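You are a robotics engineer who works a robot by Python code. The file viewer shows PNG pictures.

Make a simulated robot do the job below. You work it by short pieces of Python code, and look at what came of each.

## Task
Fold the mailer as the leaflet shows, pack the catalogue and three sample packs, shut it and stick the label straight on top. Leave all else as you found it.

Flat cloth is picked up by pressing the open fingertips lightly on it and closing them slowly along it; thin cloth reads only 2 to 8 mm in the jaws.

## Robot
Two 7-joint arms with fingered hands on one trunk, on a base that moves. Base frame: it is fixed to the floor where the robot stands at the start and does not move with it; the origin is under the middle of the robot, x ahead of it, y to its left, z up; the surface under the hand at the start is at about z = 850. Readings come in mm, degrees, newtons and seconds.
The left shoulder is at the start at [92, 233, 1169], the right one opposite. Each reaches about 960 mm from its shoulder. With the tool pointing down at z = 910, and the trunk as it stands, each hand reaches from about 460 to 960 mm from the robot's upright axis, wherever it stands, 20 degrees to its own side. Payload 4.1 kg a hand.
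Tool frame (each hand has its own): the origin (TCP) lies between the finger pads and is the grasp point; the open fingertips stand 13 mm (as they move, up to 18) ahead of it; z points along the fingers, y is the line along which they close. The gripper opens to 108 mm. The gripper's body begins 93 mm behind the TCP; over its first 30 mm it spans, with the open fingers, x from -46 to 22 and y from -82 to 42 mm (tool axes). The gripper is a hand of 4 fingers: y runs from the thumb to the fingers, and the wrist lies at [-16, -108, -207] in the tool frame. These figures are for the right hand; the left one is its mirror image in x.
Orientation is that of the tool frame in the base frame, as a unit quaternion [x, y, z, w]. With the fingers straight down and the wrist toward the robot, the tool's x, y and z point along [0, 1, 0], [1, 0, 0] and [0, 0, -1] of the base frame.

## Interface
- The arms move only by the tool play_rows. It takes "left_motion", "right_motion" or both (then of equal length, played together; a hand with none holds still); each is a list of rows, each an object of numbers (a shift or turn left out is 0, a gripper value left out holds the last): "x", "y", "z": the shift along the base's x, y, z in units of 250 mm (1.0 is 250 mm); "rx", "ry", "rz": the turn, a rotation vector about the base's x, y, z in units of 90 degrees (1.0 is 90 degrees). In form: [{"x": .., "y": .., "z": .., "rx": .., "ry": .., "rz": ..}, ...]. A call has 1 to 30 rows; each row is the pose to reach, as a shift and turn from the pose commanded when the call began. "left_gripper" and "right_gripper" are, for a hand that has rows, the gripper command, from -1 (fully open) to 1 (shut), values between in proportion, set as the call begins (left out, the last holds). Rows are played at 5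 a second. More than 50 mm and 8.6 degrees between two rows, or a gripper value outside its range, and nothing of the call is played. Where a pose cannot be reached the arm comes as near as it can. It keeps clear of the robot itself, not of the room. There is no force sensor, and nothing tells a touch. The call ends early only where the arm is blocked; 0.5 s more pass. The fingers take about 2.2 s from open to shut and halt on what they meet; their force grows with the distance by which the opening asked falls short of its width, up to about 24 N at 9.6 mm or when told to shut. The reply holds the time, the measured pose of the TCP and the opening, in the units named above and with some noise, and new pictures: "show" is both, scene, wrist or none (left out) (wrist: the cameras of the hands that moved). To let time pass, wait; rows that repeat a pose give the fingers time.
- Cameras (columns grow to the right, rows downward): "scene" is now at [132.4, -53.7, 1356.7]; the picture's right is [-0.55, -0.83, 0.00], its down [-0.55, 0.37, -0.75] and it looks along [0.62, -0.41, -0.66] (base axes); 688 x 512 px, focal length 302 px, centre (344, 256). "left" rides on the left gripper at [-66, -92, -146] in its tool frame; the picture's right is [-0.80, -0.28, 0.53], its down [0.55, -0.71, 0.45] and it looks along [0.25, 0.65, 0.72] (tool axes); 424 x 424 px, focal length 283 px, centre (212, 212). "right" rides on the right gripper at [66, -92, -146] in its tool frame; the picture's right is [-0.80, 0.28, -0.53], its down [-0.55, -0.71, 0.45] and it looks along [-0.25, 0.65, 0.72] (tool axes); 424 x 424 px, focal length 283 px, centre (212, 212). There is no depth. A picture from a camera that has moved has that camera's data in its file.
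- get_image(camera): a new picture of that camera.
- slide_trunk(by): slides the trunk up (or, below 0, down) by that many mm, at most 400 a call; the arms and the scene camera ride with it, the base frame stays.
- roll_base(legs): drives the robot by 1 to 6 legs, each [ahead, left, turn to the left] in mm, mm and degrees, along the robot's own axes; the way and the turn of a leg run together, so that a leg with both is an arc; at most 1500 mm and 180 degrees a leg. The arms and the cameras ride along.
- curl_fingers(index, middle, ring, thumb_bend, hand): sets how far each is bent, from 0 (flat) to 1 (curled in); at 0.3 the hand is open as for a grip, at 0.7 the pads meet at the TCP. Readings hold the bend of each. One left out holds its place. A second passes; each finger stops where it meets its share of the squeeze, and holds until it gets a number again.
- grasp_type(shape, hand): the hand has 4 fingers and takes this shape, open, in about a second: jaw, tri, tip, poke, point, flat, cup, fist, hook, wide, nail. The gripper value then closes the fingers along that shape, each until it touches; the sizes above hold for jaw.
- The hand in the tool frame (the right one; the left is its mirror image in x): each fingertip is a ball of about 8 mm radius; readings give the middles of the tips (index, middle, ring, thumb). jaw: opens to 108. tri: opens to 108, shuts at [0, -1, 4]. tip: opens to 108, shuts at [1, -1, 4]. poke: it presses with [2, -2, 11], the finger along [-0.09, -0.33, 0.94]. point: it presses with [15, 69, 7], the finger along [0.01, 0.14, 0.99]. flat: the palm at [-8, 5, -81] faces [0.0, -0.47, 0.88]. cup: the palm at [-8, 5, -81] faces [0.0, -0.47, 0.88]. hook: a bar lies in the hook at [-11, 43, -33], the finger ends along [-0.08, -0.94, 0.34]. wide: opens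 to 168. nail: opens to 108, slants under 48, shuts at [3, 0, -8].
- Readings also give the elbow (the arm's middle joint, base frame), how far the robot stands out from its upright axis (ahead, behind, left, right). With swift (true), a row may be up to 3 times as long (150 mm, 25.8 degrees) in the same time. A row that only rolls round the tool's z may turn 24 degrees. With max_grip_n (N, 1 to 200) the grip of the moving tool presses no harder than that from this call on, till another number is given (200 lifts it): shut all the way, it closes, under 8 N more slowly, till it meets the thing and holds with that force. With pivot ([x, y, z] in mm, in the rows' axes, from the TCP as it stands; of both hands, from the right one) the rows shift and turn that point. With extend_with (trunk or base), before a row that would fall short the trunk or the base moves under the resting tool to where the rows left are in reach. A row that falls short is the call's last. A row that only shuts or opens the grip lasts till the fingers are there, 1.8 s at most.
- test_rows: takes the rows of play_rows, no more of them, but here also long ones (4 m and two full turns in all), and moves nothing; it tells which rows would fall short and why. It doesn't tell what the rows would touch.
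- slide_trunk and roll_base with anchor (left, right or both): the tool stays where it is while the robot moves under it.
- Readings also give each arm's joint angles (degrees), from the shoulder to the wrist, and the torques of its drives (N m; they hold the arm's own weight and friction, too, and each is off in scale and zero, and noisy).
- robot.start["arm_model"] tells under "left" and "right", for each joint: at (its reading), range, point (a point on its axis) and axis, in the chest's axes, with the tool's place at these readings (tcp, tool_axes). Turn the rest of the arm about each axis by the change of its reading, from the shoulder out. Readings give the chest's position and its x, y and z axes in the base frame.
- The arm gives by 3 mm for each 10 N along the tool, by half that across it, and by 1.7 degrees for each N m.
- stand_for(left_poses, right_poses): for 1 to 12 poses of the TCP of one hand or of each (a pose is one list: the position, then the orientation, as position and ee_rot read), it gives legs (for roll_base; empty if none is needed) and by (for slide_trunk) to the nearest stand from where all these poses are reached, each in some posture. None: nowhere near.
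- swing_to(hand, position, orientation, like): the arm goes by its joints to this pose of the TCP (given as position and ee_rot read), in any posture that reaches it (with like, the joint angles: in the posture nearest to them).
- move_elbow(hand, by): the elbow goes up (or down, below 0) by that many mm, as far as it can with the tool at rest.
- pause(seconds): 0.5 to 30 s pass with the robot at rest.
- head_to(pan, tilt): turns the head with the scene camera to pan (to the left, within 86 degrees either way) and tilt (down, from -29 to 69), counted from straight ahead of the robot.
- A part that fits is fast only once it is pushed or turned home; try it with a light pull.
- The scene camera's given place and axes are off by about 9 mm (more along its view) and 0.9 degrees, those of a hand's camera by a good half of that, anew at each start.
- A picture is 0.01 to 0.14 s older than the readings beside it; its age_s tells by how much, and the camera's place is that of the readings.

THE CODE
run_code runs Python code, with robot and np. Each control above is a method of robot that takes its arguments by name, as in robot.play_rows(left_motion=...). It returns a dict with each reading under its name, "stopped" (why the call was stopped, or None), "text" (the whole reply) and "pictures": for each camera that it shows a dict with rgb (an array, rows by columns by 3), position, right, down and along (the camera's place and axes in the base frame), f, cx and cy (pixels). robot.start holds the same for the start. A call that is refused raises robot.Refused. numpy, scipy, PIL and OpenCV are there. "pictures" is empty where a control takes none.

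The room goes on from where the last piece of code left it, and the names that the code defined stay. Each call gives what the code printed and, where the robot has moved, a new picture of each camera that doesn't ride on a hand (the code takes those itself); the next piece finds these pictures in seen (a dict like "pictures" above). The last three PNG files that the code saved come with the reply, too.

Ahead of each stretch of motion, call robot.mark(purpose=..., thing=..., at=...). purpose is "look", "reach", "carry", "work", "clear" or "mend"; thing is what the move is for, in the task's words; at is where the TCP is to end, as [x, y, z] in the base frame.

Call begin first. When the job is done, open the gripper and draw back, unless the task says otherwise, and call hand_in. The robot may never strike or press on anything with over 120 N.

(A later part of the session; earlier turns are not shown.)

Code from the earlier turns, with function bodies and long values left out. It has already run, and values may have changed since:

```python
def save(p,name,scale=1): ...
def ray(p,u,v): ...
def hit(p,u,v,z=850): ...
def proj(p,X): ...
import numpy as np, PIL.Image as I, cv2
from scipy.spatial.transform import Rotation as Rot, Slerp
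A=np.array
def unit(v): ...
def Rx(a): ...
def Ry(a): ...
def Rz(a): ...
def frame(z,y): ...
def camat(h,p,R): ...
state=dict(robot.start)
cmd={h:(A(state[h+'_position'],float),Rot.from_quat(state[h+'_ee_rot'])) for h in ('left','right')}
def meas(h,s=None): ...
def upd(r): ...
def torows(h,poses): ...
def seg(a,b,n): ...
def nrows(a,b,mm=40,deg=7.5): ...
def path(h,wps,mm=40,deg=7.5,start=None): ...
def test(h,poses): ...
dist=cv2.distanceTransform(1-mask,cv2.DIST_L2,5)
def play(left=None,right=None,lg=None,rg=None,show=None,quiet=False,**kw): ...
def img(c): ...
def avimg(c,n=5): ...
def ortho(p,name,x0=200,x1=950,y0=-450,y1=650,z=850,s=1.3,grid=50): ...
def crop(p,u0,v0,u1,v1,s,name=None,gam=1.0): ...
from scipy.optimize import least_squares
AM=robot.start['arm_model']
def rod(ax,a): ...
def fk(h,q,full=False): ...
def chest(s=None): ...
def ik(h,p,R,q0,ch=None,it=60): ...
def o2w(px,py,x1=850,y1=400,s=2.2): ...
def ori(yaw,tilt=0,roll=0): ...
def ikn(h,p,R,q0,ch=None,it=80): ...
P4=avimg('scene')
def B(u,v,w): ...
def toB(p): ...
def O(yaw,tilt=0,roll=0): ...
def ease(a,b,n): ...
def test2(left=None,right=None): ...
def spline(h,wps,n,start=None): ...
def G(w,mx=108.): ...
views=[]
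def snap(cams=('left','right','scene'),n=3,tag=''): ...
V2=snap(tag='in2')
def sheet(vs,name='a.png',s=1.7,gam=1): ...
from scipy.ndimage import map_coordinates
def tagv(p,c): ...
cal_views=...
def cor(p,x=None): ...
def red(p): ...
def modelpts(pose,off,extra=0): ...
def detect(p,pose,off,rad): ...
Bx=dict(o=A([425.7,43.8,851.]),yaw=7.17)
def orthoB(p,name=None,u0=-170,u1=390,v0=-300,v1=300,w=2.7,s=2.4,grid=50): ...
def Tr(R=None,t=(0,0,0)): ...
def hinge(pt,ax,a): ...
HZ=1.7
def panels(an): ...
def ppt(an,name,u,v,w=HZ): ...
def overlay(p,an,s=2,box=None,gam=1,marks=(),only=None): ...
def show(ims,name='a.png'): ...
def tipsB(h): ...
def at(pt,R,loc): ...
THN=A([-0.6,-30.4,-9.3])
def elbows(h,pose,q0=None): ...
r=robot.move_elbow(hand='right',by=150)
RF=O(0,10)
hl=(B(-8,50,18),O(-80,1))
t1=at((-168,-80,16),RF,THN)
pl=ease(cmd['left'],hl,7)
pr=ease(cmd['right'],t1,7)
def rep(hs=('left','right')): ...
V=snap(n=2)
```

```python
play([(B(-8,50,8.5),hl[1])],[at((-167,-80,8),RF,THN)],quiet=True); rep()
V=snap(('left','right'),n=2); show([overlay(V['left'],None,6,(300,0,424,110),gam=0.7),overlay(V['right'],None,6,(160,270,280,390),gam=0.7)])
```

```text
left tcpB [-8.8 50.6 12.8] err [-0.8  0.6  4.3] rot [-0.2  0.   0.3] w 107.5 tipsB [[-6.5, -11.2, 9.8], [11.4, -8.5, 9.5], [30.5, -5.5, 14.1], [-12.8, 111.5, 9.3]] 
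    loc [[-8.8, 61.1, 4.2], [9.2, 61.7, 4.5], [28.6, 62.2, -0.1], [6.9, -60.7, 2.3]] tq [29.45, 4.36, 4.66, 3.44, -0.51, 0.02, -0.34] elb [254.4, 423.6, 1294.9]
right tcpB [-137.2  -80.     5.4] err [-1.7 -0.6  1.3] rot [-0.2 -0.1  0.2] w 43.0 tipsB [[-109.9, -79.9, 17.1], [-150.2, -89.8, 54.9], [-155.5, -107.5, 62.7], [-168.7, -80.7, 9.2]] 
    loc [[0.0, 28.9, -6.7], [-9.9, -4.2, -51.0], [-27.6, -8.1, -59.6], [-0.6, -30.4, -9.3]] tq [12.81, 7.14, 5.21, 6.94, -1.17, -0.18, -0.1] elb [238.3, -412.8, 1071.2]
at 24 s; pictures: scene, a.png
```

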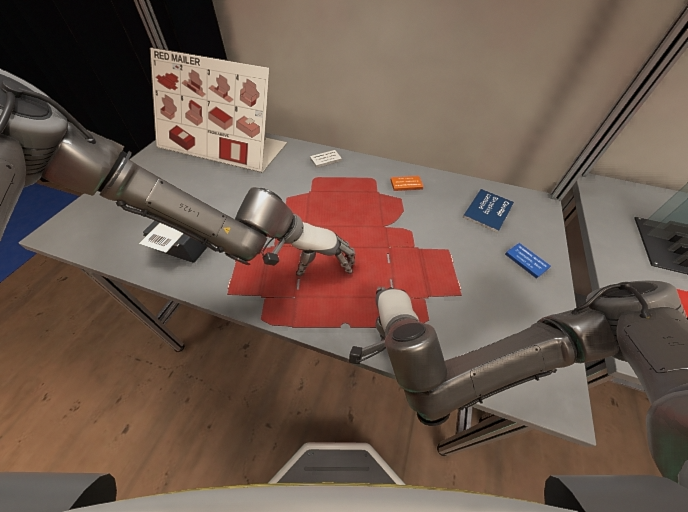

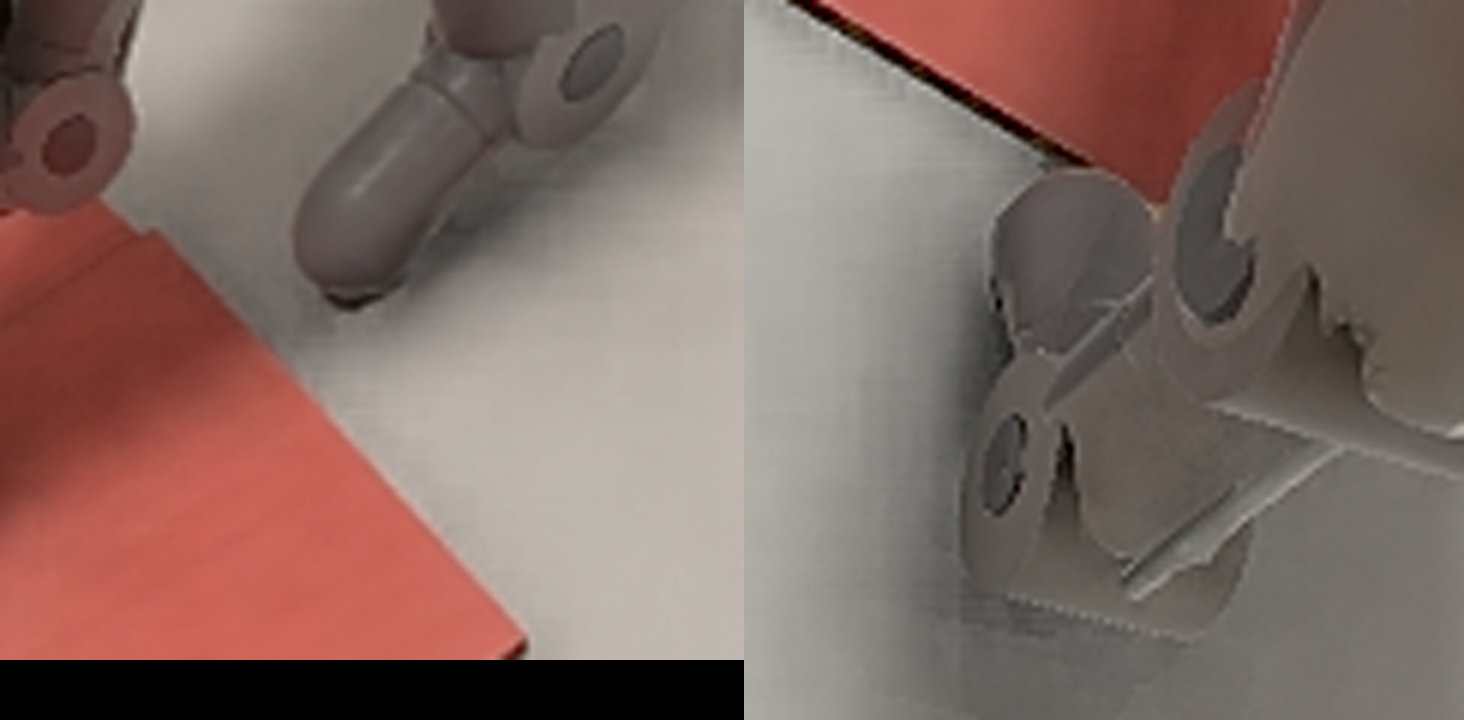

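```python
robot.mark(purpose="work",thing="mailer's front wall",at=B(-118,-80,5).round().tolist())
play(None,[at((u,-80,8),RF,THN) for u in (-161,-156,-152,-149)],quiet=True); rep(('right',))
V=snap(('left','right'),n=2); show([overlay(V['left'],{},6,(300,0,424,130),gam=0.7),overlay(V['right'],{},4,(60,200,280,390),gam=0.7)])
```

```text
right tcpB [-121.   -79.     5.5] err [-3.6  0.4  1.4] rot [-0.1  0.3  0.3] w 45.4 tipsB [[-93.6, -78.9, 17.0], [-133.7, -88.9, 55.1], [-138.9, -106.6, 62.9], [-156.4, -80.9, 8.3]] 
    loc [[0.0, 28.9, -6.7], [-9.9, -4.2, -51.0], [-27.6, -8.1, -59.6], [-1.7, -34.4, -8.7]] tq [14.23, 8.21, 7.02, 6.0, -1.64, -0.48, -0.01] elb [242.3, -412.6, 1077.4]
at 25 s; pictures: scene, a.png
```

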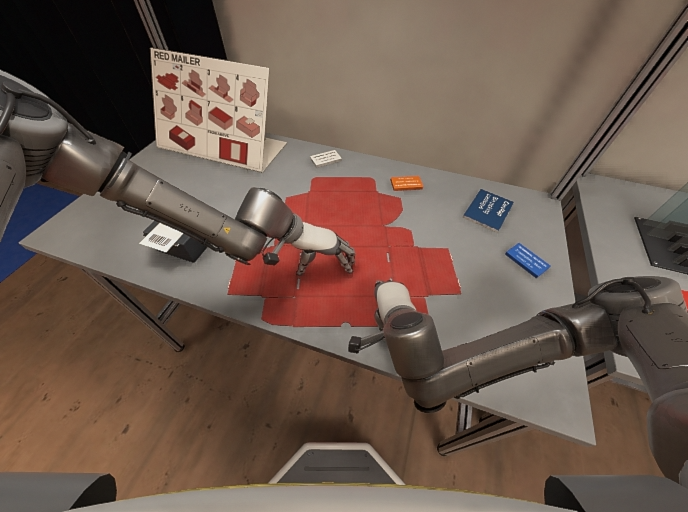

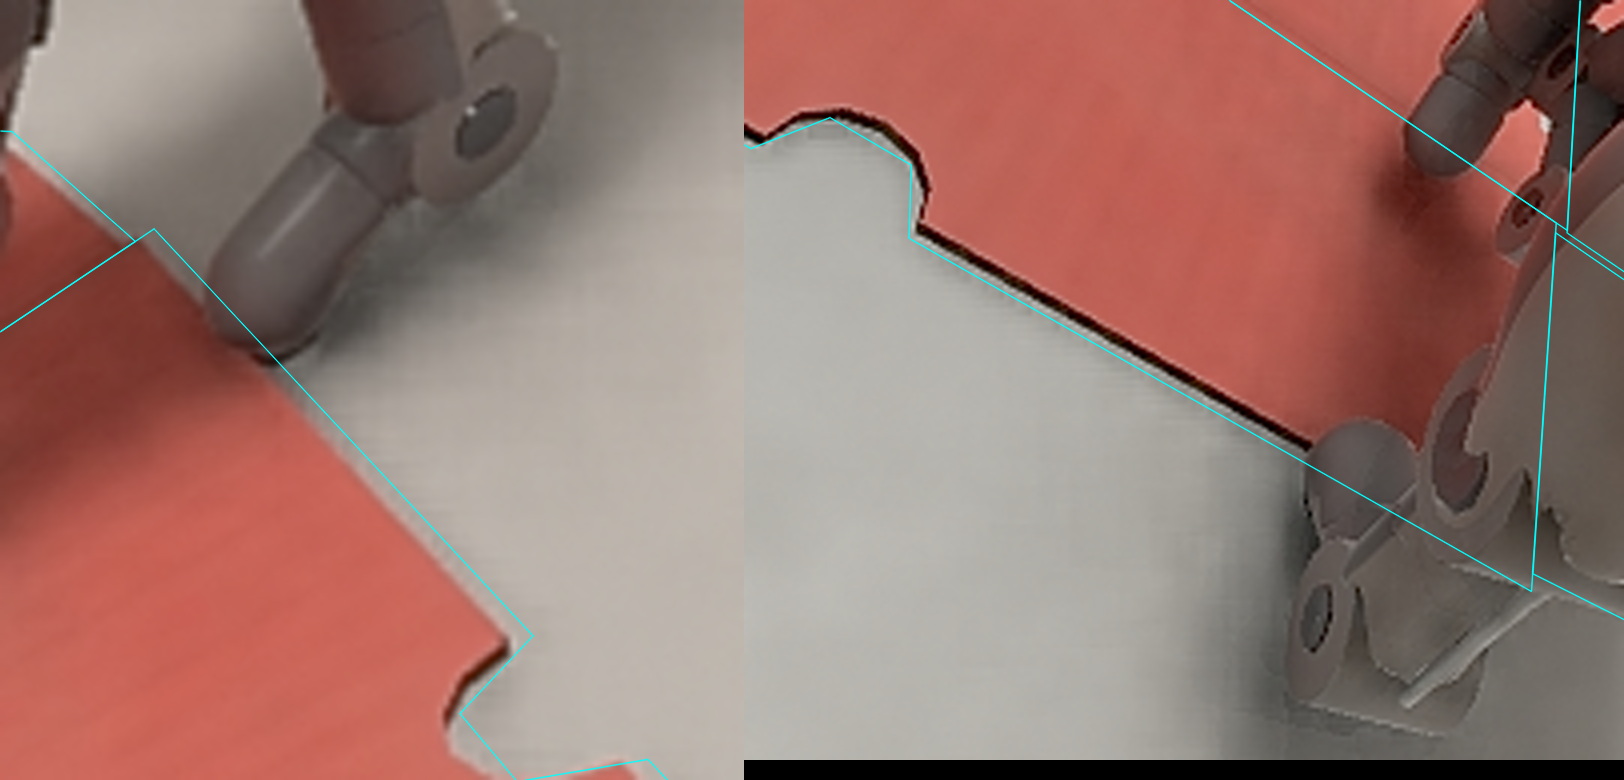

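```python
def bp(p,u,v,w=0):
    return toB(hit(cor(p),u,v,851+w))
print(bp(views[-4],358.3,51.3,-0.5),bp(V['left'],300+275/6,365/6,-0.5))
def farc(a,r=76.5,hu=-73.5): return A([hu-r*np.cos(np.radians(a)),-80,1+r*np.sin(np.radians(a))])
play(None,[at(farc(a)+[0,0,7.3],RF,THN) for a in (2,5,9,14,20)],quiet=True); rep(('right',))
V=snap(('left','right'),n=2); show([overlay(V['left'],{},4,(230,0,424,190),gam=0.7),overlay(V['right'],{},3,(0,140,280,400),gam=0.7)])
```

```text
[-163.08917791  -78.53777043   -0.5       ] [-153.09781624  -77.86739421   -0.5       ]
right tcpB [-115.1  -79.5   29.5] err [-1.3 -0.1 -1.1] rot [-0.  -0.1  0.2] w 42.9 tipsB [[-87.8, -79.3, 41.2], [-128.1, -89.4, 79.0], [-133.4, -107.1, 86.8], [-146.6, -81.8, 32.8]] 
    loc [[0.0, 28.9, -6.7], [-9.9, -4.2, -51.0], [-27.6, -8.1, -59.6], [-2.2, -30.4, -8.8]] tq [14.03, 7.99, 6.66, 7.0, -1.39, -0.3, -0.08] elb [252.5, -413.1, 1091.3]
at 27 s; pictures: scene, a.png
```

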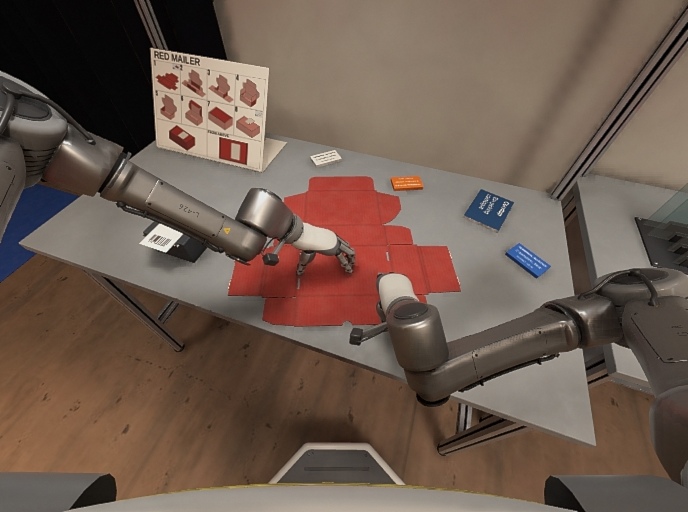

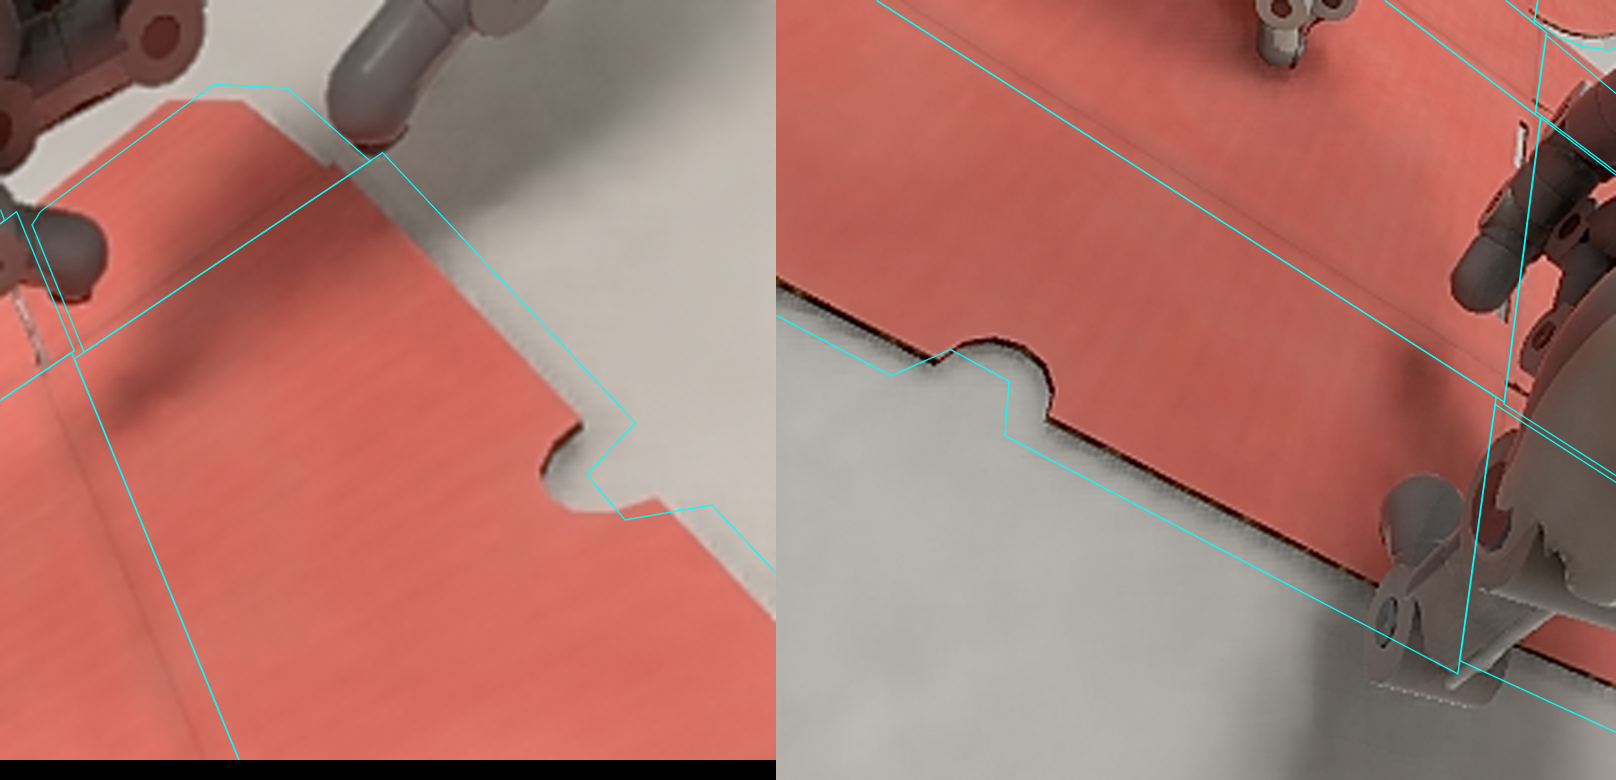

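```python
def edgesamples(step=7):
    out=[]
    for k,(M,P) in panels({}).items():
        P=A(P,float); cen=P.mean(0)
        for a,b in zip(P,np.roll(P,-1,0)):
            Ln=np.linalg.norm(b-a)
            if Ln<14: continue
            d=(b-a)/Ln; n=A([d[1],-d[0]]); n*=np.sign(n@((a+b)/2-cen))
            for t in np.linspace(3,Ln-3,max(2,int(Ln/step))): out.append((k,a+d*t,d,n))
    return out
ES=edgesamples(); EK=A([e[0] for e in ES]); EX=A([e[1] for e in ES]); ED=A([e[2] for e in ES]); ENn=A([e[3] for e in ES])
def wpts(bx,an,XY,w=2.3):
    out=np.zeros((len(XY),3))
    for k,(M,P) in panels(an).items():
        m=EK==k; out[m]=np.c_[XY[m],np.full(m.sum(),w)]@M[:3,:3].T+M[:3,3]
    R=Rz(bx[2])*Rot.from_rotvec(np.radians([an.get('rx',0),an.get('ry',0),0]))
    return R.apply(out)+[bx[0],bx[1],851+an.get('dz',0)]
def detect2(p,bx,an,rad,thr=35):
    c=cor(p); X=wpts(bx,an,EX); u0=proj(c,X); un=proj(c,wpts(bx,an,EX+ENn))-u0; ut=proj(c,wpts(bx,an,EX+ED))-u0
    nrm=np.c_[ut[:,1],-ut[:,0]]; nrm/=np.linalg.norm(nrm,axis=1)[:,None]; nrm*=np.sign((nrm*un).sum(1))[:,None]
    s=np.arange(-rad-2,rad+2.01,0.25); Q=u0[:,None]+nrm[:,None]*s[None,:,None]; Hh,Ww=red(p).shape
    ok=(Q[...,0].min(1)>2)&(Q[...,0].max(1)<Ww-2)&(Q[...,1].min(1)>2)&(Q[...,1].max(1)<Hh-2)&((X-c['position'])@c['along']>30)
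    pr_=map_coordinates(red(p),[Q[...,1]-0.5,Q[...,0]-0.5],order=1,mode='nearest')
    g=pr_[:,:-8]-pr_[:,8:]; k=g.argmax(1); ok&=(g.max(1)>thr)&(k>0)&(k<g.shape[1]-1)
    # keep only points on the model's silhouette
    sil=np.zeros((Hh,Ww),np.uint8); R=Rz(bx[2])*Rot.from_rotvec(np.radians([an.get('rx',0),an.get('ry',0),0]))
    for kk,(M,P) in panels(an).items():
        Y=R.apply(np.c_[A(P),np.full(len(P),2.3)]@M[:3,:3].T+M[:3,3])+[bx[0],bx[1],851+an.get('dz',0)]
        Y=np.concatenate([a+(b-a)*np.linspace(0,1,10)[:,None] for a,b in zip(Y,np.roll(Y,-1,0))]); Y=Y[(Y-c['position'])@c['along']>20]
        if len(Y)>2: cv2.fillPoly(sil,[np.round(proj(c,Y)-0.5).astype(np.int32)],1)
    o=u0+nrm*4; ok&=map_coordinates(sil,[o[:,1]-0.5,o[:,0]-0.5],order=0,mode='nearest')==0
    pos=np.zeros(len(k))
    for j in np.where(ok)[0]:
        w=np.clip(pr_[j,k[j]:k[j]+8]-pr_[j,k[j]+1:k[j]+9],0,None); pos[j]=(w*(s[k[j]:k[j]+8]+0.125)).sum()/w.sum()
        if p['cam']!='scene':
            uu_,vv_=u0[j]
            if p['cam']=='right': uu_=424-uu_
            if dist[int(vv_),int(np.clip(uu_,0,423))]<8: ok[j]=False
    return ok,u0+nrm*pos[:,None],nrm
AN={}
def fit(vs,free=(),rads=(10,6,3,2),pts=(),pose=True,sig=20,verbose=True):
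    vs=list(vs.values()) if isinstance(vs,dict) else vs
    x=np.r_[Bx['o'][:2],Bx['yaw'],[AN.get(k,0) for k in free]]; x0=x.copy()
    mk=lambda x:{**AN,**dict(zip(free,x[3:]))}
    for rad in rads:
        det=[detect2(p,x[:3],mk(x),rad*(0.6 if p['cam']=='scene' and rad>3 else 1)) for p in vs]
        def res(y):
            an=mk(y); X=wpts(y[:3],an,EX); out=[((proj(cor(p),X[ok])-uo[ok])*nr[ok]).sum(1) for p,(ok,uo,nr) in zip(vs,det)]
            for p,name,uv,px in pts:
                R=Rz(y[2])*Rot.from_rotvec(np.radians([an.get('rx',0),an.get('ry',0),0]))
                Y=R.apply(ppt(an,name,*uv))+[y[0],y[1],851+an.get('dz',0)]; out+= [proj(cor(p),Y)-px]*4
            out.append((y-x0)/np.r_[([20,20,8] if pose else [.01,.01,.01]),[sig]*len(free)]); return np.concatenate(out)
        sol=least_squares(res,x,loss='cauchy',f_scale=max(0.7,rad/3),max_nfev=20); x=sol.x
    Bx['o']=A([x[0],x[1],851.]); Bx['yaw']=x[2]; AN.update(mk(x))
    if verbose: print('box',x[:3].round(1),{k:round(AN[k],1) for k in free},[int(d[0].sum()) for d in det],'med',np.median(np.abs(sol.fun)).round(2))
V['scene']=snap(('scene',))['scene']
fit(V,('F',),rads=(16,10,6,3,2)); rep()
show([overlay(V['left'],AN,1.7),overlay(V['right'],AN,1.7)])
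```

```text
box [431.1  44.9   8.8] {'F': np.float64(1.5)} [58, 67, 205] med 0.27
left tcpB [-12.5  50.5  12.8] err [-0.4  0.6  4.3] rot [-0.5 -0.3 -0. ] w 104.4 tipsB [[-12.3, -11.3, 10.2], [6.8, -11.0, 10.8], [24.8, -6.9, 14.7], [-14.6, 113.0, 9.0]] 
    loc [[-8.8, 61.1, 4.2], [10.1, 63.6, 3.8], [28.6, 62.2, -0.1], [7.0, -62.2, 2.2]] tq [29.49, 4.48, 3.98, 4.05, -0.48, 0.18, -0.31] elb [251.2, 425.1, 1294.7]
right tcpB [-122.7  -76.5   29.5] err [-1.3 -0.  -1.1] rot [-0.  -0.1  0.2] w 42.9 tipsB [[-95.5, -77.1, 41.2], [-136.0, -86.1, 79.0], [-141.8, -103.7, 86.8], [-154.3, -78.0, 32.8]] 
    loc [[0.0, 28.9, -6.7], [-9.9, -4.2, -51.0], [-27.6, -8.1, -59.6], [-2.2, -30.4, -8.8]] tq [14.03, 7.99, 6.66, 7.0, -1.39, -0.3, -0.08] elb [252.5, -413.1, 1091.3]
at 27 s; pictures: a.png
```

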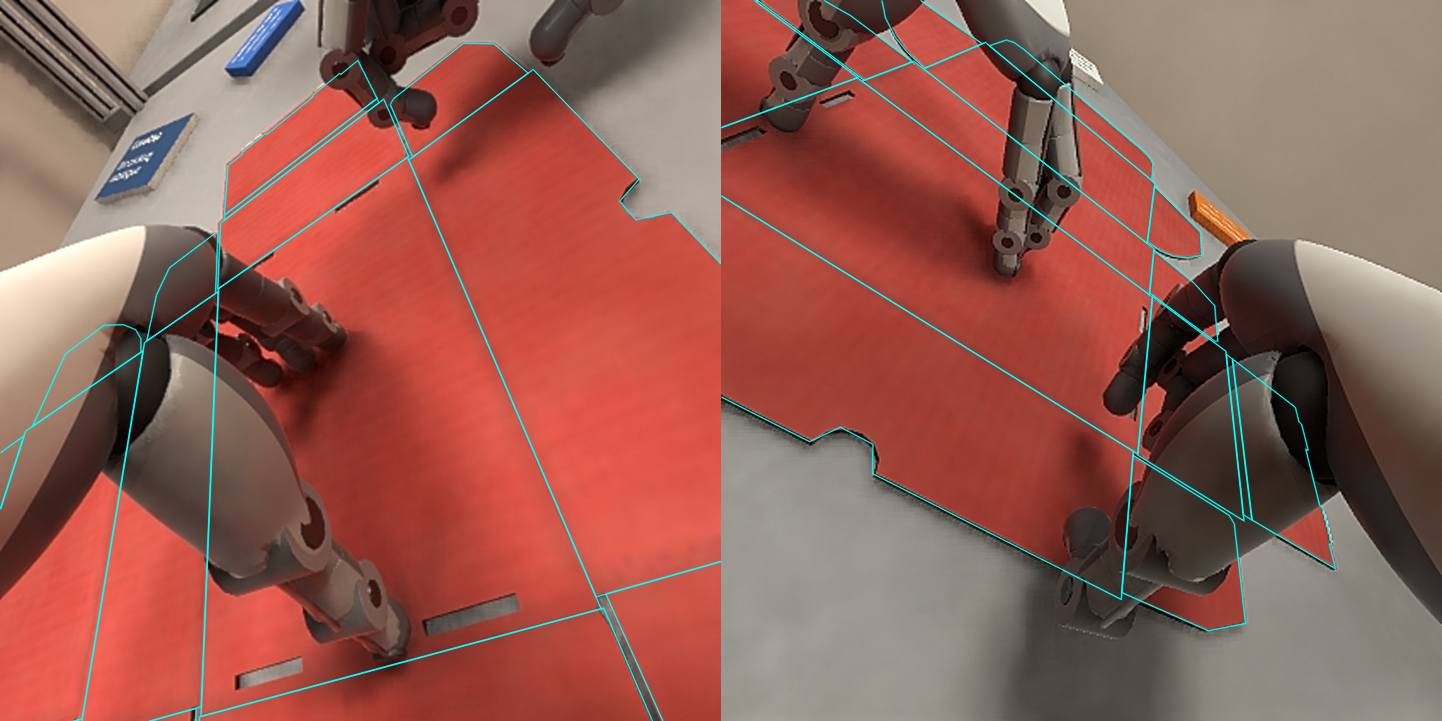

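```python
robot.mark(purpose="mend",thing="mailer's front wall",at=B(-90,-68,60).round().tolist())
RF=O(0,13)
def farc(a,r,v=-68): return A([-76.3-r*np.cos(np.radians(a)),v,1+r*np.sin(np.radians(a))])
OFF=A([-5.1,0,7.8])
pl=[(cmd['left'][0]+[0,0,-3.5],cmd['left'][1])]
pr=[at((-163,-72,22),RF,THN),at((-165,-68,13),RF,THN),at((-163,-68,8.7),RF,THN),at((-158,-68,8.7),RF,THN),at((-154.5,-68,8.7),RF,THN)]
pr+=[at(farc(a,r_)+OFF,RF,THN) for a,r_ in ((3,72.5),(7,72),(12,71.5),(18,71),(25,71))]
play(pl,pr,quiet=True); rep()
V=snap(n=2); AN['F']=20; fit(V,('F',),rads=(16,10,6,3,2)); show([overlay(V['left'],AN,1.7),overlay(V['right'],AN,1.7)])
```

```text
left tcpB [-12.5  50.3  12.6] err [-0.5  0.4  7.6] rot [-0.7 -0.5 -0.3] w 103.4 tipsB [[-12.6, -11.5, 10.3], [6.3, -10.3, 9.4], [24.6, -7.2, 14.9], [-14.1, 111.9, 10.0]] 
    loc [[-8.8, 61.1, 4.2], [10.0, 62.5, 5.2], [28.6, 62.2, -0.1], [7.2, -61.3, 0.7]] tq [24.13, 3.79, 1.33, 4.0, -0.28, -0.61, -0.34] elb [251.6, 428.5, 1291.5]
right tcpB [-115.4  -68.5   38. ] err [-1.4 -1.1  1.4] rot [-0.2 -0.  -0.2] w 43.3 tipsB [[-88.8, -68.6, 51.0], [-131.1, -78.2, 86.8], [-136.9, -95.9, 94.3], [-147.1, -70.6, 39.7]] 
    loc [[0.0, 28.9, -6.7], [-9.9, -4.2, -51.0], [-27.6, -8.1, -59.6], [-2.2, -30.4, -8.8]] tq [13.19, 6.87, 6.25, 7.22, -1.51, -0.43, -0.09] elb [255.0, -404.0, 1090.1]
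box [430.3  45.3   8.8] {'F': np.float64(2.5)} [58, 71, 201] med 0.33
at 29 s; pictures: scene, a.png
```

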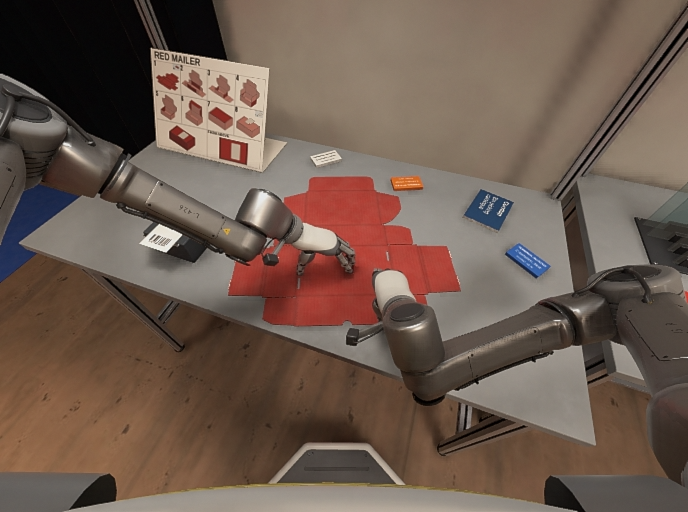

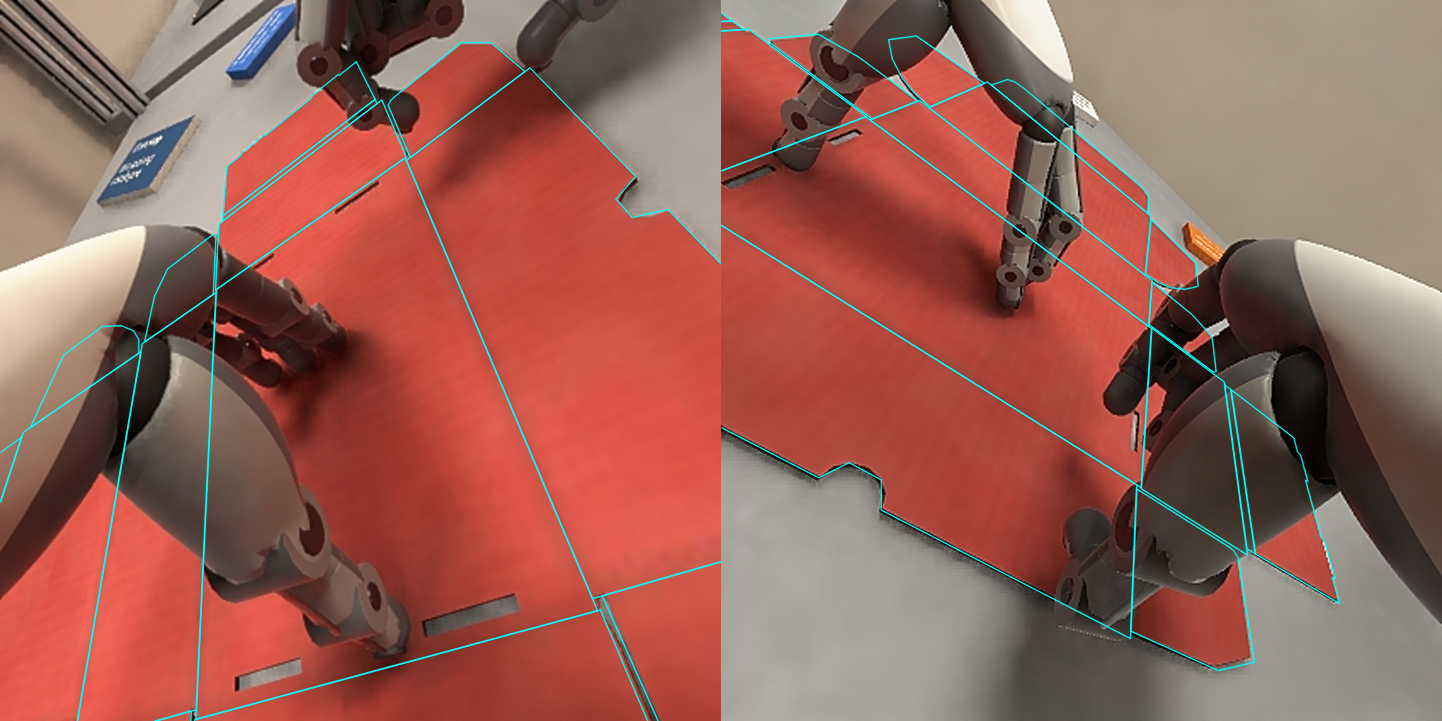

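```python
def toolpt(pc,u,v,tcp,x):
    c=cor(pc); o=tcp[1].inv().apply(c['position']-tcp[0]); d=tcp[1].inv().apply(ray(c,u,v)); return o+d*(x-o[0])/d[0]
for i,p in enumerate(views): print(i,p['cam'],end='; ')
print()
pcl,pcr=views[9],views[10]
print('ball',toolpt(pcl,300+352/6,240/6,pcr['tcp'],-0.6),'IP',toolpt(pcl,300+575/6,75/6,pcr['tcp'],-2),'nail',toolpt(pcl,300+352/6,308/6,pcr['tcp'],0))
cc=cor(pcl); print('view dir in tool',pcr['tcp'][1].inv().apply(ray(cc,358,45)), np.linalg.norm(cc['position']-pcr['tcp'][0]))
Vl=avimg('left',10); Vl['cam']='left'; Vr=avimg('right',10); Vr['cam']='right'
show([overlay(Vl,None,12,(290,0,350,60),gam=0.6),overlay(Vr,None,12,(185,285,245,345),gam=0.5)])
show([overlay(Vl,None,12,(195,25,255,85),gam=0.6),overlay(Vr,None,9,(20,40,100,120),gam=0.6)],'b.png')
```

```text
0 left; 1 right; 2 scene; 3 left; 4 right; 5 scene; 6 left; 7 right; 8 scene; 9 left; 10 right; 11 left; 12 right; 13 left; 14 right; 15 scene; 16 left; 17 right; 18 scene; 
ball [ -0.6        -27.70443229  -6.13104799] IP [ -2.         -54.17039803 -12.87576679] nail [  0.         -27.53258956   2.50593845]
view dir in tool [-0.78629285 -0.34455285  0.51286147] 268.63268030610635
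at 29 s; pictures: a.png, b.png
```

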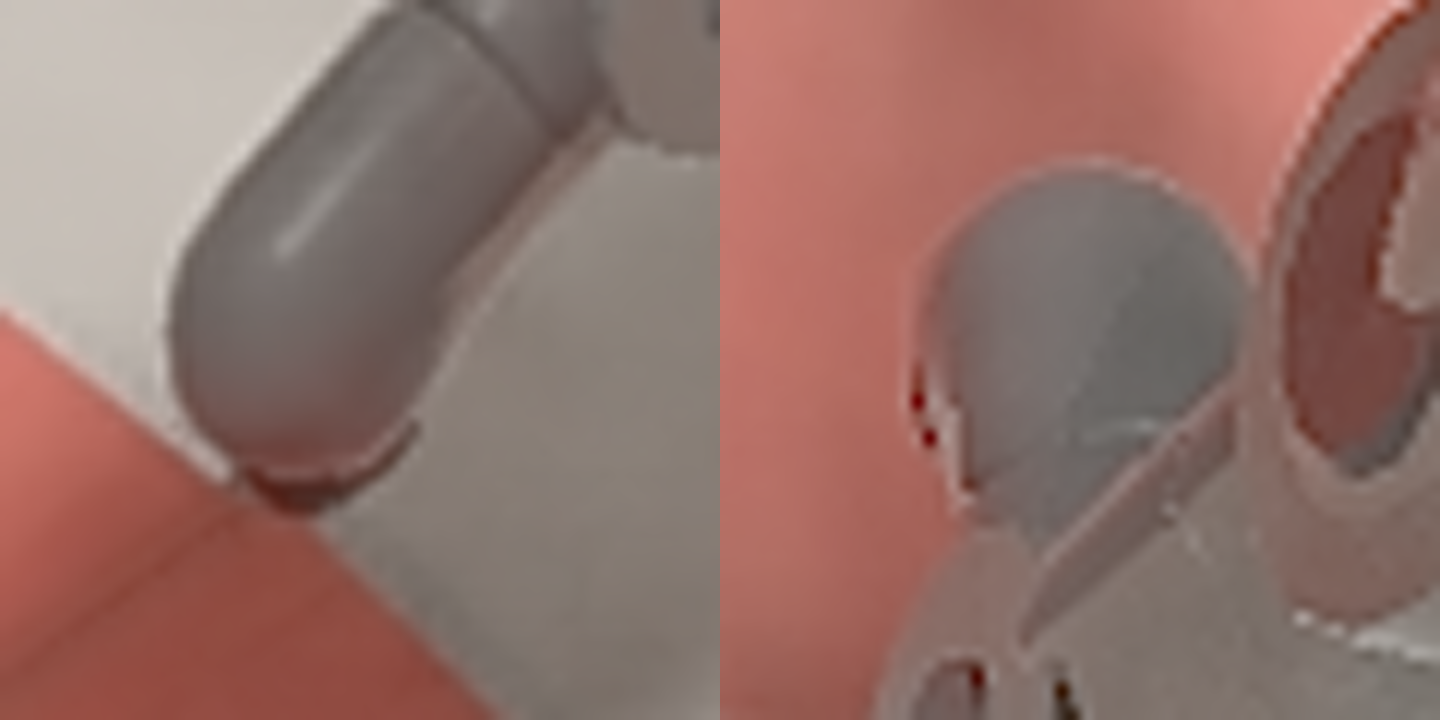

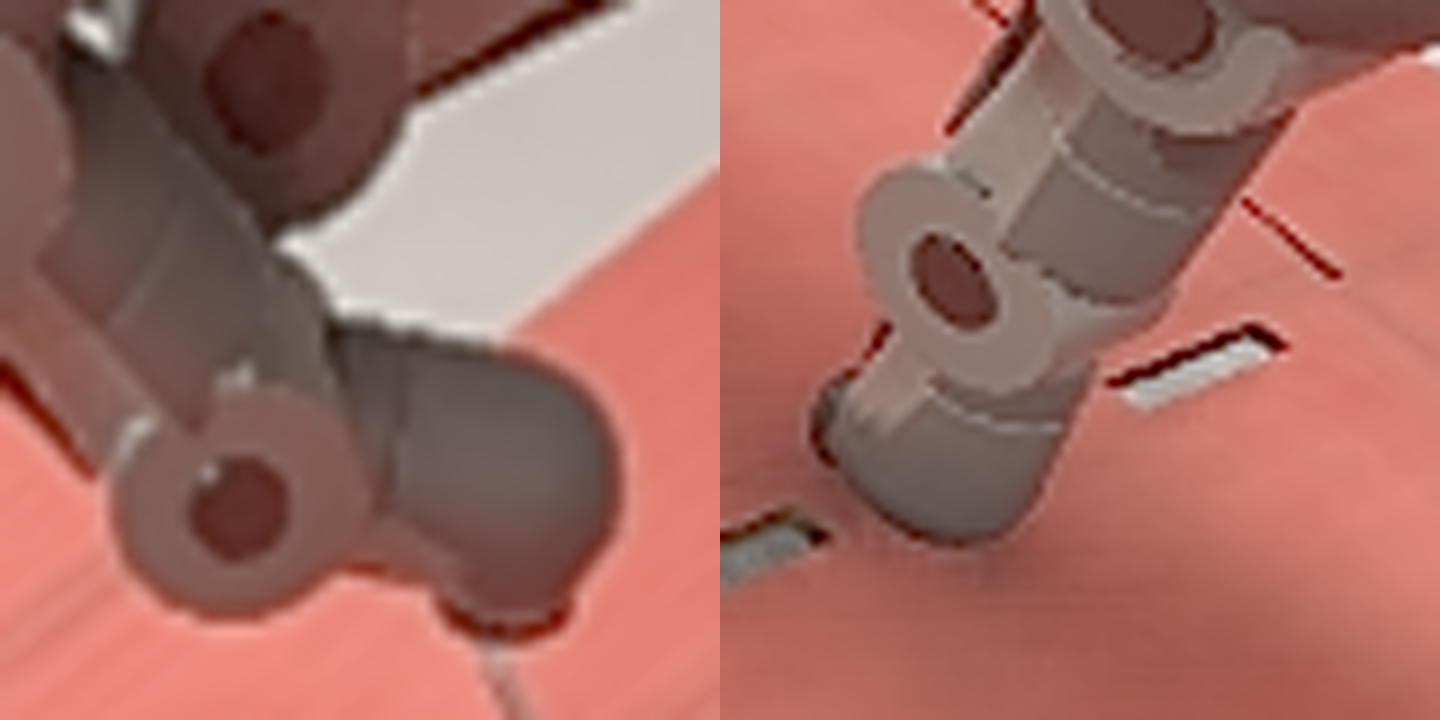

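```python
import copy
keepB=copy.deepcopy(Bx); keepA=dict(AN)
for name,vs,b in (('start',cal_views[:3]+cal_views[4:],(425.7,43.8,7.17)),('before',views[6:11],(425.7,43.8,7.17)),('pushed',views[11:13],(427,44,7.7)),('1st',views[13:16],(431,45,8.8)),('2nd',views[16:19],(431,45,8.8))):
    Bx=dict(o=A([b[0],b[1],851]),yaw=b[2]); AN.clear(); print(name,end=' ')
    fit(vs,('F','K','SL','SR','lid','dz') if name=='start' else ('F',),rads=(6,3,2),sig=5)
Bx=keepB; AN.clear(); AN.update(keepA)
show([orthoB(views[7],None,-175,-120,-60,60,2.3,6,0)[:, :],orthoB(views[17],None,-175,-120,-60,60,2.3,6,0)])
```

```text
start box [426.2  43.9   7.2] {'F': np.float64(0.3), 'K': np.float64(1.0), 'SL': np.float64(0.1), 'SR': np.float64(0.1), 'lid': np.float64(-0.9), 'dz': np.float64(-0.9)} [264, 264, 261, 60, 92, 136, 133, 81, 141] med 0.26
before box [425.7  44.1   7.2] {'F': np.float64(0.6)} [62, 66, 210, 58, 65] med 0.31
pushed box [427.7  44.3   7.6] {'F': np.float64(0.4)} [53, 65] med 0.4
1st box [431.1  44.9   8.8] {'F': np.float64(1.5)} [59, 67, 206] med 0.27
2nd box [430.3  45.3   8.8] {'F': np.float64(2.5)} [58, 71, 201] med 0.31
at 29 s; pictures: a.png
```

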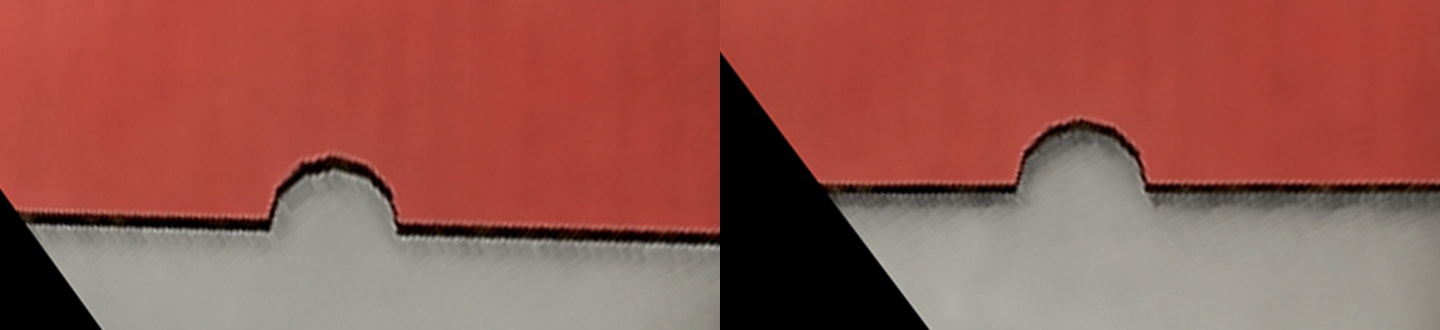

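```python
RF=O(0,17)
pr=[at((-165,-68,25),RF,THN),at((-166,-68,13),RF,THN),at((-163,-68,9.5),RF,THN),at((-157,-68,9.5),RF,THN),at((-152.5,-68,9.5),RF,THN)]
play(None,pr,quiet=True); rep(('right',))
Va=snap(('left','right'),n=2); fit(Va,('F',),rads=(6,3,2)); a=overlay(Va['left'],None,8,(290,10,380,100),gam=0.6)
play(None,[at(farc(a_,r_)+[-5.1,0,5],RF,THN) for a_,r_ in ((5,70.5),(8,70))],quiet=True); rep(('right',))
V=snap(('left','right'),n=2); AN['F']=6; fit(V,('F',),rads=(10,6,3,2)); show([a,overlay(V['left'],None,8,(290,10,380,100),gam=0.6)])
```

```text
right tcpB [-124.   -69.4    9.5] err [-3.3 -2.   0. ] rot [-0.2  0.2  0.1] w 45.4 tipsB [[-98.2, -69.3, 24.3], [-142.7, -79.2, 57.1], [-148.9, -96.9, 64.3], [-158.7, -71.3, 6.9]] 
    loc [[0.0, 28.9, -6.7], [-9.9, -4.2, -51.0], [-27.6, -8.1, -59.6], [-1.8, -34.0, -7.5]] tq [14.76, 8.2, 7.32, 6.17, -1.83, -0.88, -0.04] elb [240.2, -404.5, 1067.7]
box [430.2  45.7   8.7] {'F': np.float64(1.8)} [47, 92] med 0.22
right tcpB [-120.8  -68.6   16.6] err [-1.9 -1.2  0.9] rot [-0.3  0.1  0.1] w 41.4 tipsB [[-95.1, -68.4, 31.4], [-139.6, -78.3, 64.2], [-145.8, -96.0, 71.4], [-150.0, -69.6, 17.1]] 
    loc [[0.0, 28.9, -6.7], [-9.9, -4.2, -51.0], [-27.6, -8.1, -59.6], [-1.0, -27.8, -8.9]] tq [13.35, 7.58, 6.49, 7.39, -1.46, -0.53, -0.09] elb [241.3, -406.3, 1069.8]
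box [432.7  45.9   9. ] {'F': np.float64(1.1)} [44, 88] med 0.23
at 32 s; pictures: scene, a.png
```

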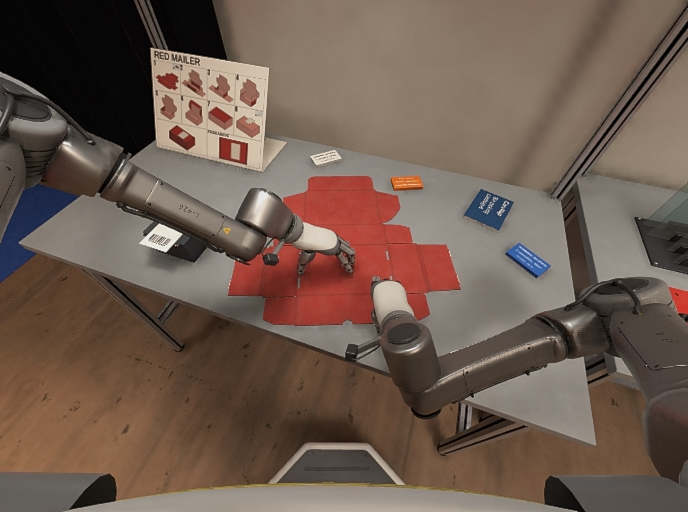

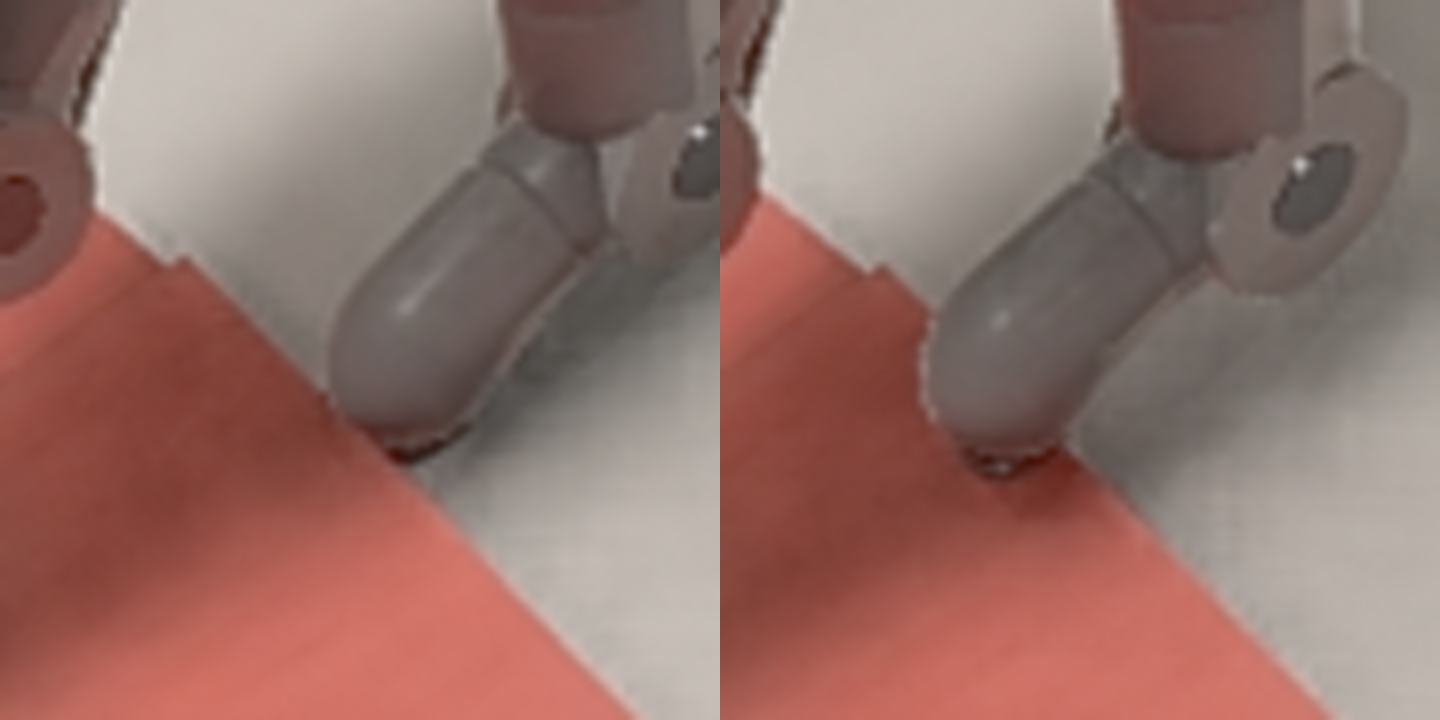

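```python
cP=cor(P4)
te=A([hit(cP,u/2,v/2,850.5) for u,v in ((40,486),(300,577),(600,682),(900,786),(1191,888))]); print(te.round())
Vs=snap(('scene',))['scene']; V['scene']=Vs; fit(V,('F',),rads=(4,2))
orthoB(P4,'a.png',u0=-400,u1=480,v0=-600,v1=660,w=0,s=1.15)
```

```text
[[ 401.  909.  850.]
 [ 313.  501.  850.]
 [ 230.  119.  850.]
 [ 164. -193.  850.]
 [ 109. -445.  850.]]
box [432.6  45.5   9.2] {'F': np.float64(1.1)} [47, 87, 207] med 0.27
at 32 s; pictures: a.png
```

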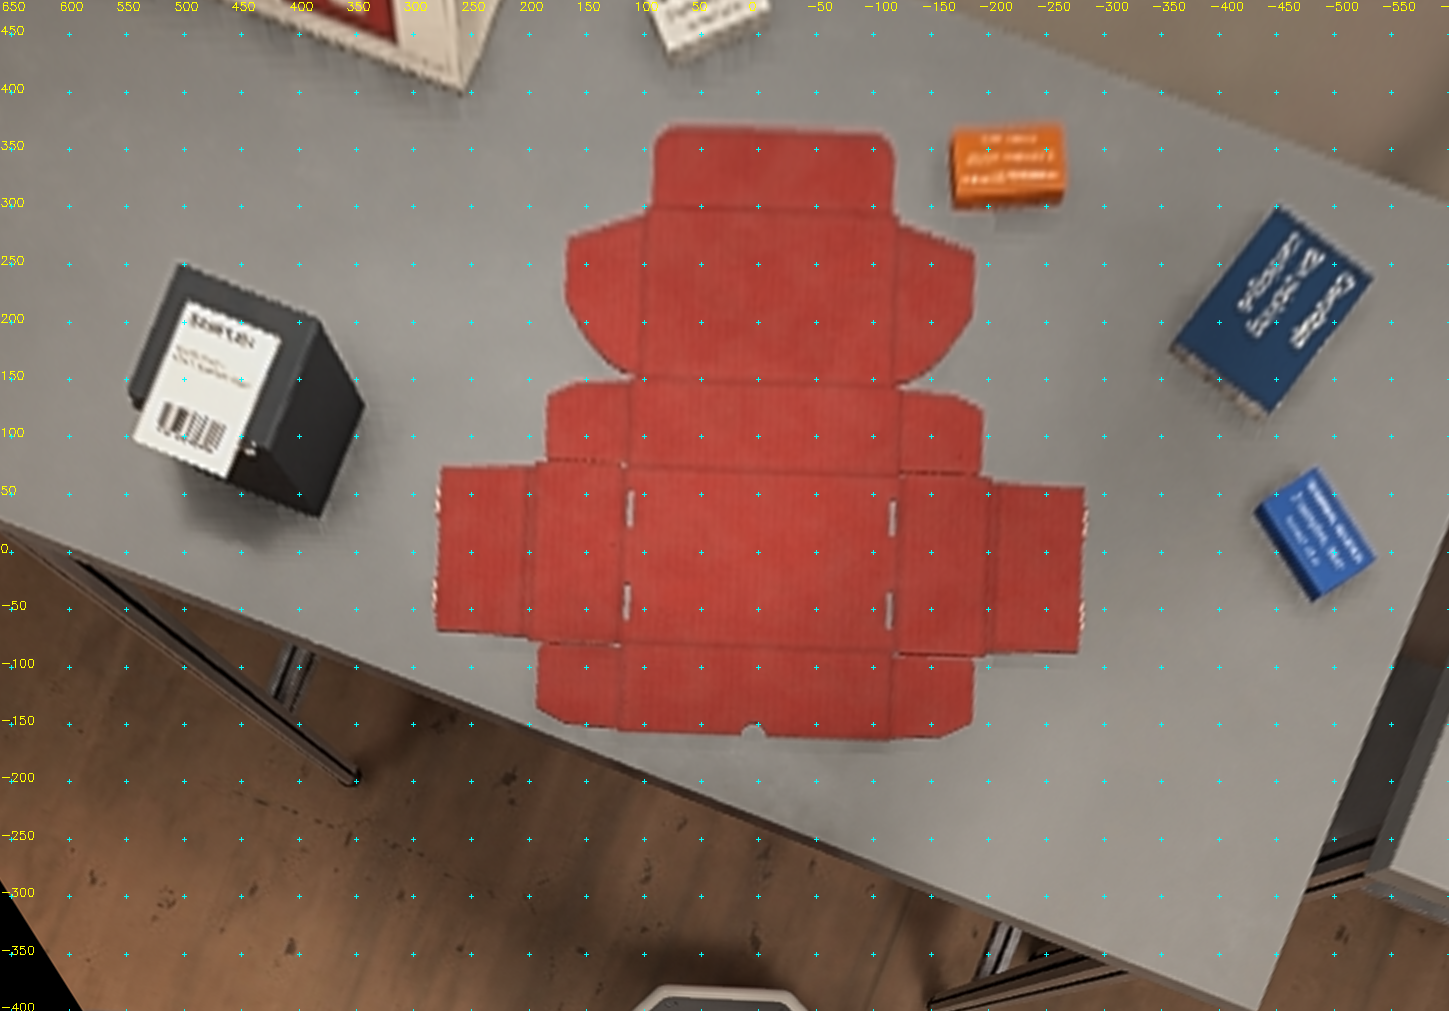

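```python
robot.mark(purpose="work",thing="mailer (slide its front wall over the table's edge)",at=B(-78,55,12).round().tolist())
p0,R0=cmd['left']; up=(p0+[0,0,4],R0); dl=B(-66,5,0)-B(0,0,0)
end=(up[0]+dl,Rz(-3)*R0)
pl=[up,up,up]+ease(up,end,9)
tr=(B(-75,-140,70),O(70,0))
pr=spline('right',[(B(-125,-85,55),O(15,12)),tr],12)
test2(pl,pr)
play(pl,pr,rg=-1,quiet=True)
Bx['o']=Bx['o']+dl+B(2.7,0.6,0)-B(0,0,0); Bx['yaw']-=3
V=snap(n=2); fit(V,('F',),rads=(16,10,6,3,2)); rep(); show([overlay(V['left'],AN,1.7),overlay(V['right'],AN,1.7)])
```

```text
every row is in reach
left fingertips at the last pose, as now bent (base frame): [[350.0, 25.0, 859.0], [368.0, 31.0, 859.0], [386.0, 34.0, 863.0], [336.0, 147.0, 859.0]]
right fingertips at the last pose, as now bent (base frame): [[385.0, -77.0, 928.0], [388.0, -111.0, 972.0], [404.0, -119.0, 980.0], [375.0, -133.0, 930.0]]
box [412.7  47.8  13.1] {'F': np.float64(1.3)} [53, 82, 188] med 0.3
left tcpB [-58.1  53.9  13. ] err [-1.5  0.8  4. ] rot [-0.3 -0.3  0.1] w 101.7 tipsB [[-65.6, -7.4, 10.1], [-48.3, -6.6, 10.5], [-28.2, -7.7, 14.7], [-51.9, 110.0, 9.6]] 
    loc [[-8.8, 61.1, 4.2], [8.5, 60.6, 3.9], [28.6, 62.2, -0.1], [7.3, -56.0, 2.2]] tq [27.91, 4.14, 3.71, 5.53, -0.3, 0.15, -0.21] elb [230.9, 459.1, 1272.6]
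right tcpB [ -66.4 -142.2   70.2] err [-1.  -0.8  0.2] rot [-0.  -0.1  0. ] w 104.1 tipsB [[-42.5, -87.9, 66.6], [-59.1, -150.0, 121.2], [-44.5, -160.7, 129.9], [-84.9, -200.9, 67.9]] 
    loc [[0.1, 59.3, 3.6], [-9.9, -4.2, -51.0], [-27.6, -8.1, -59.6], [-6.8, -61.2, 2.3]] tq [17.88, 5.97, 7.29, 2.17, -0.48, 0.3, -0.07] elb [276.2, -454.3, 1355.7]
at 37 s; pictures: scene, a.png
```

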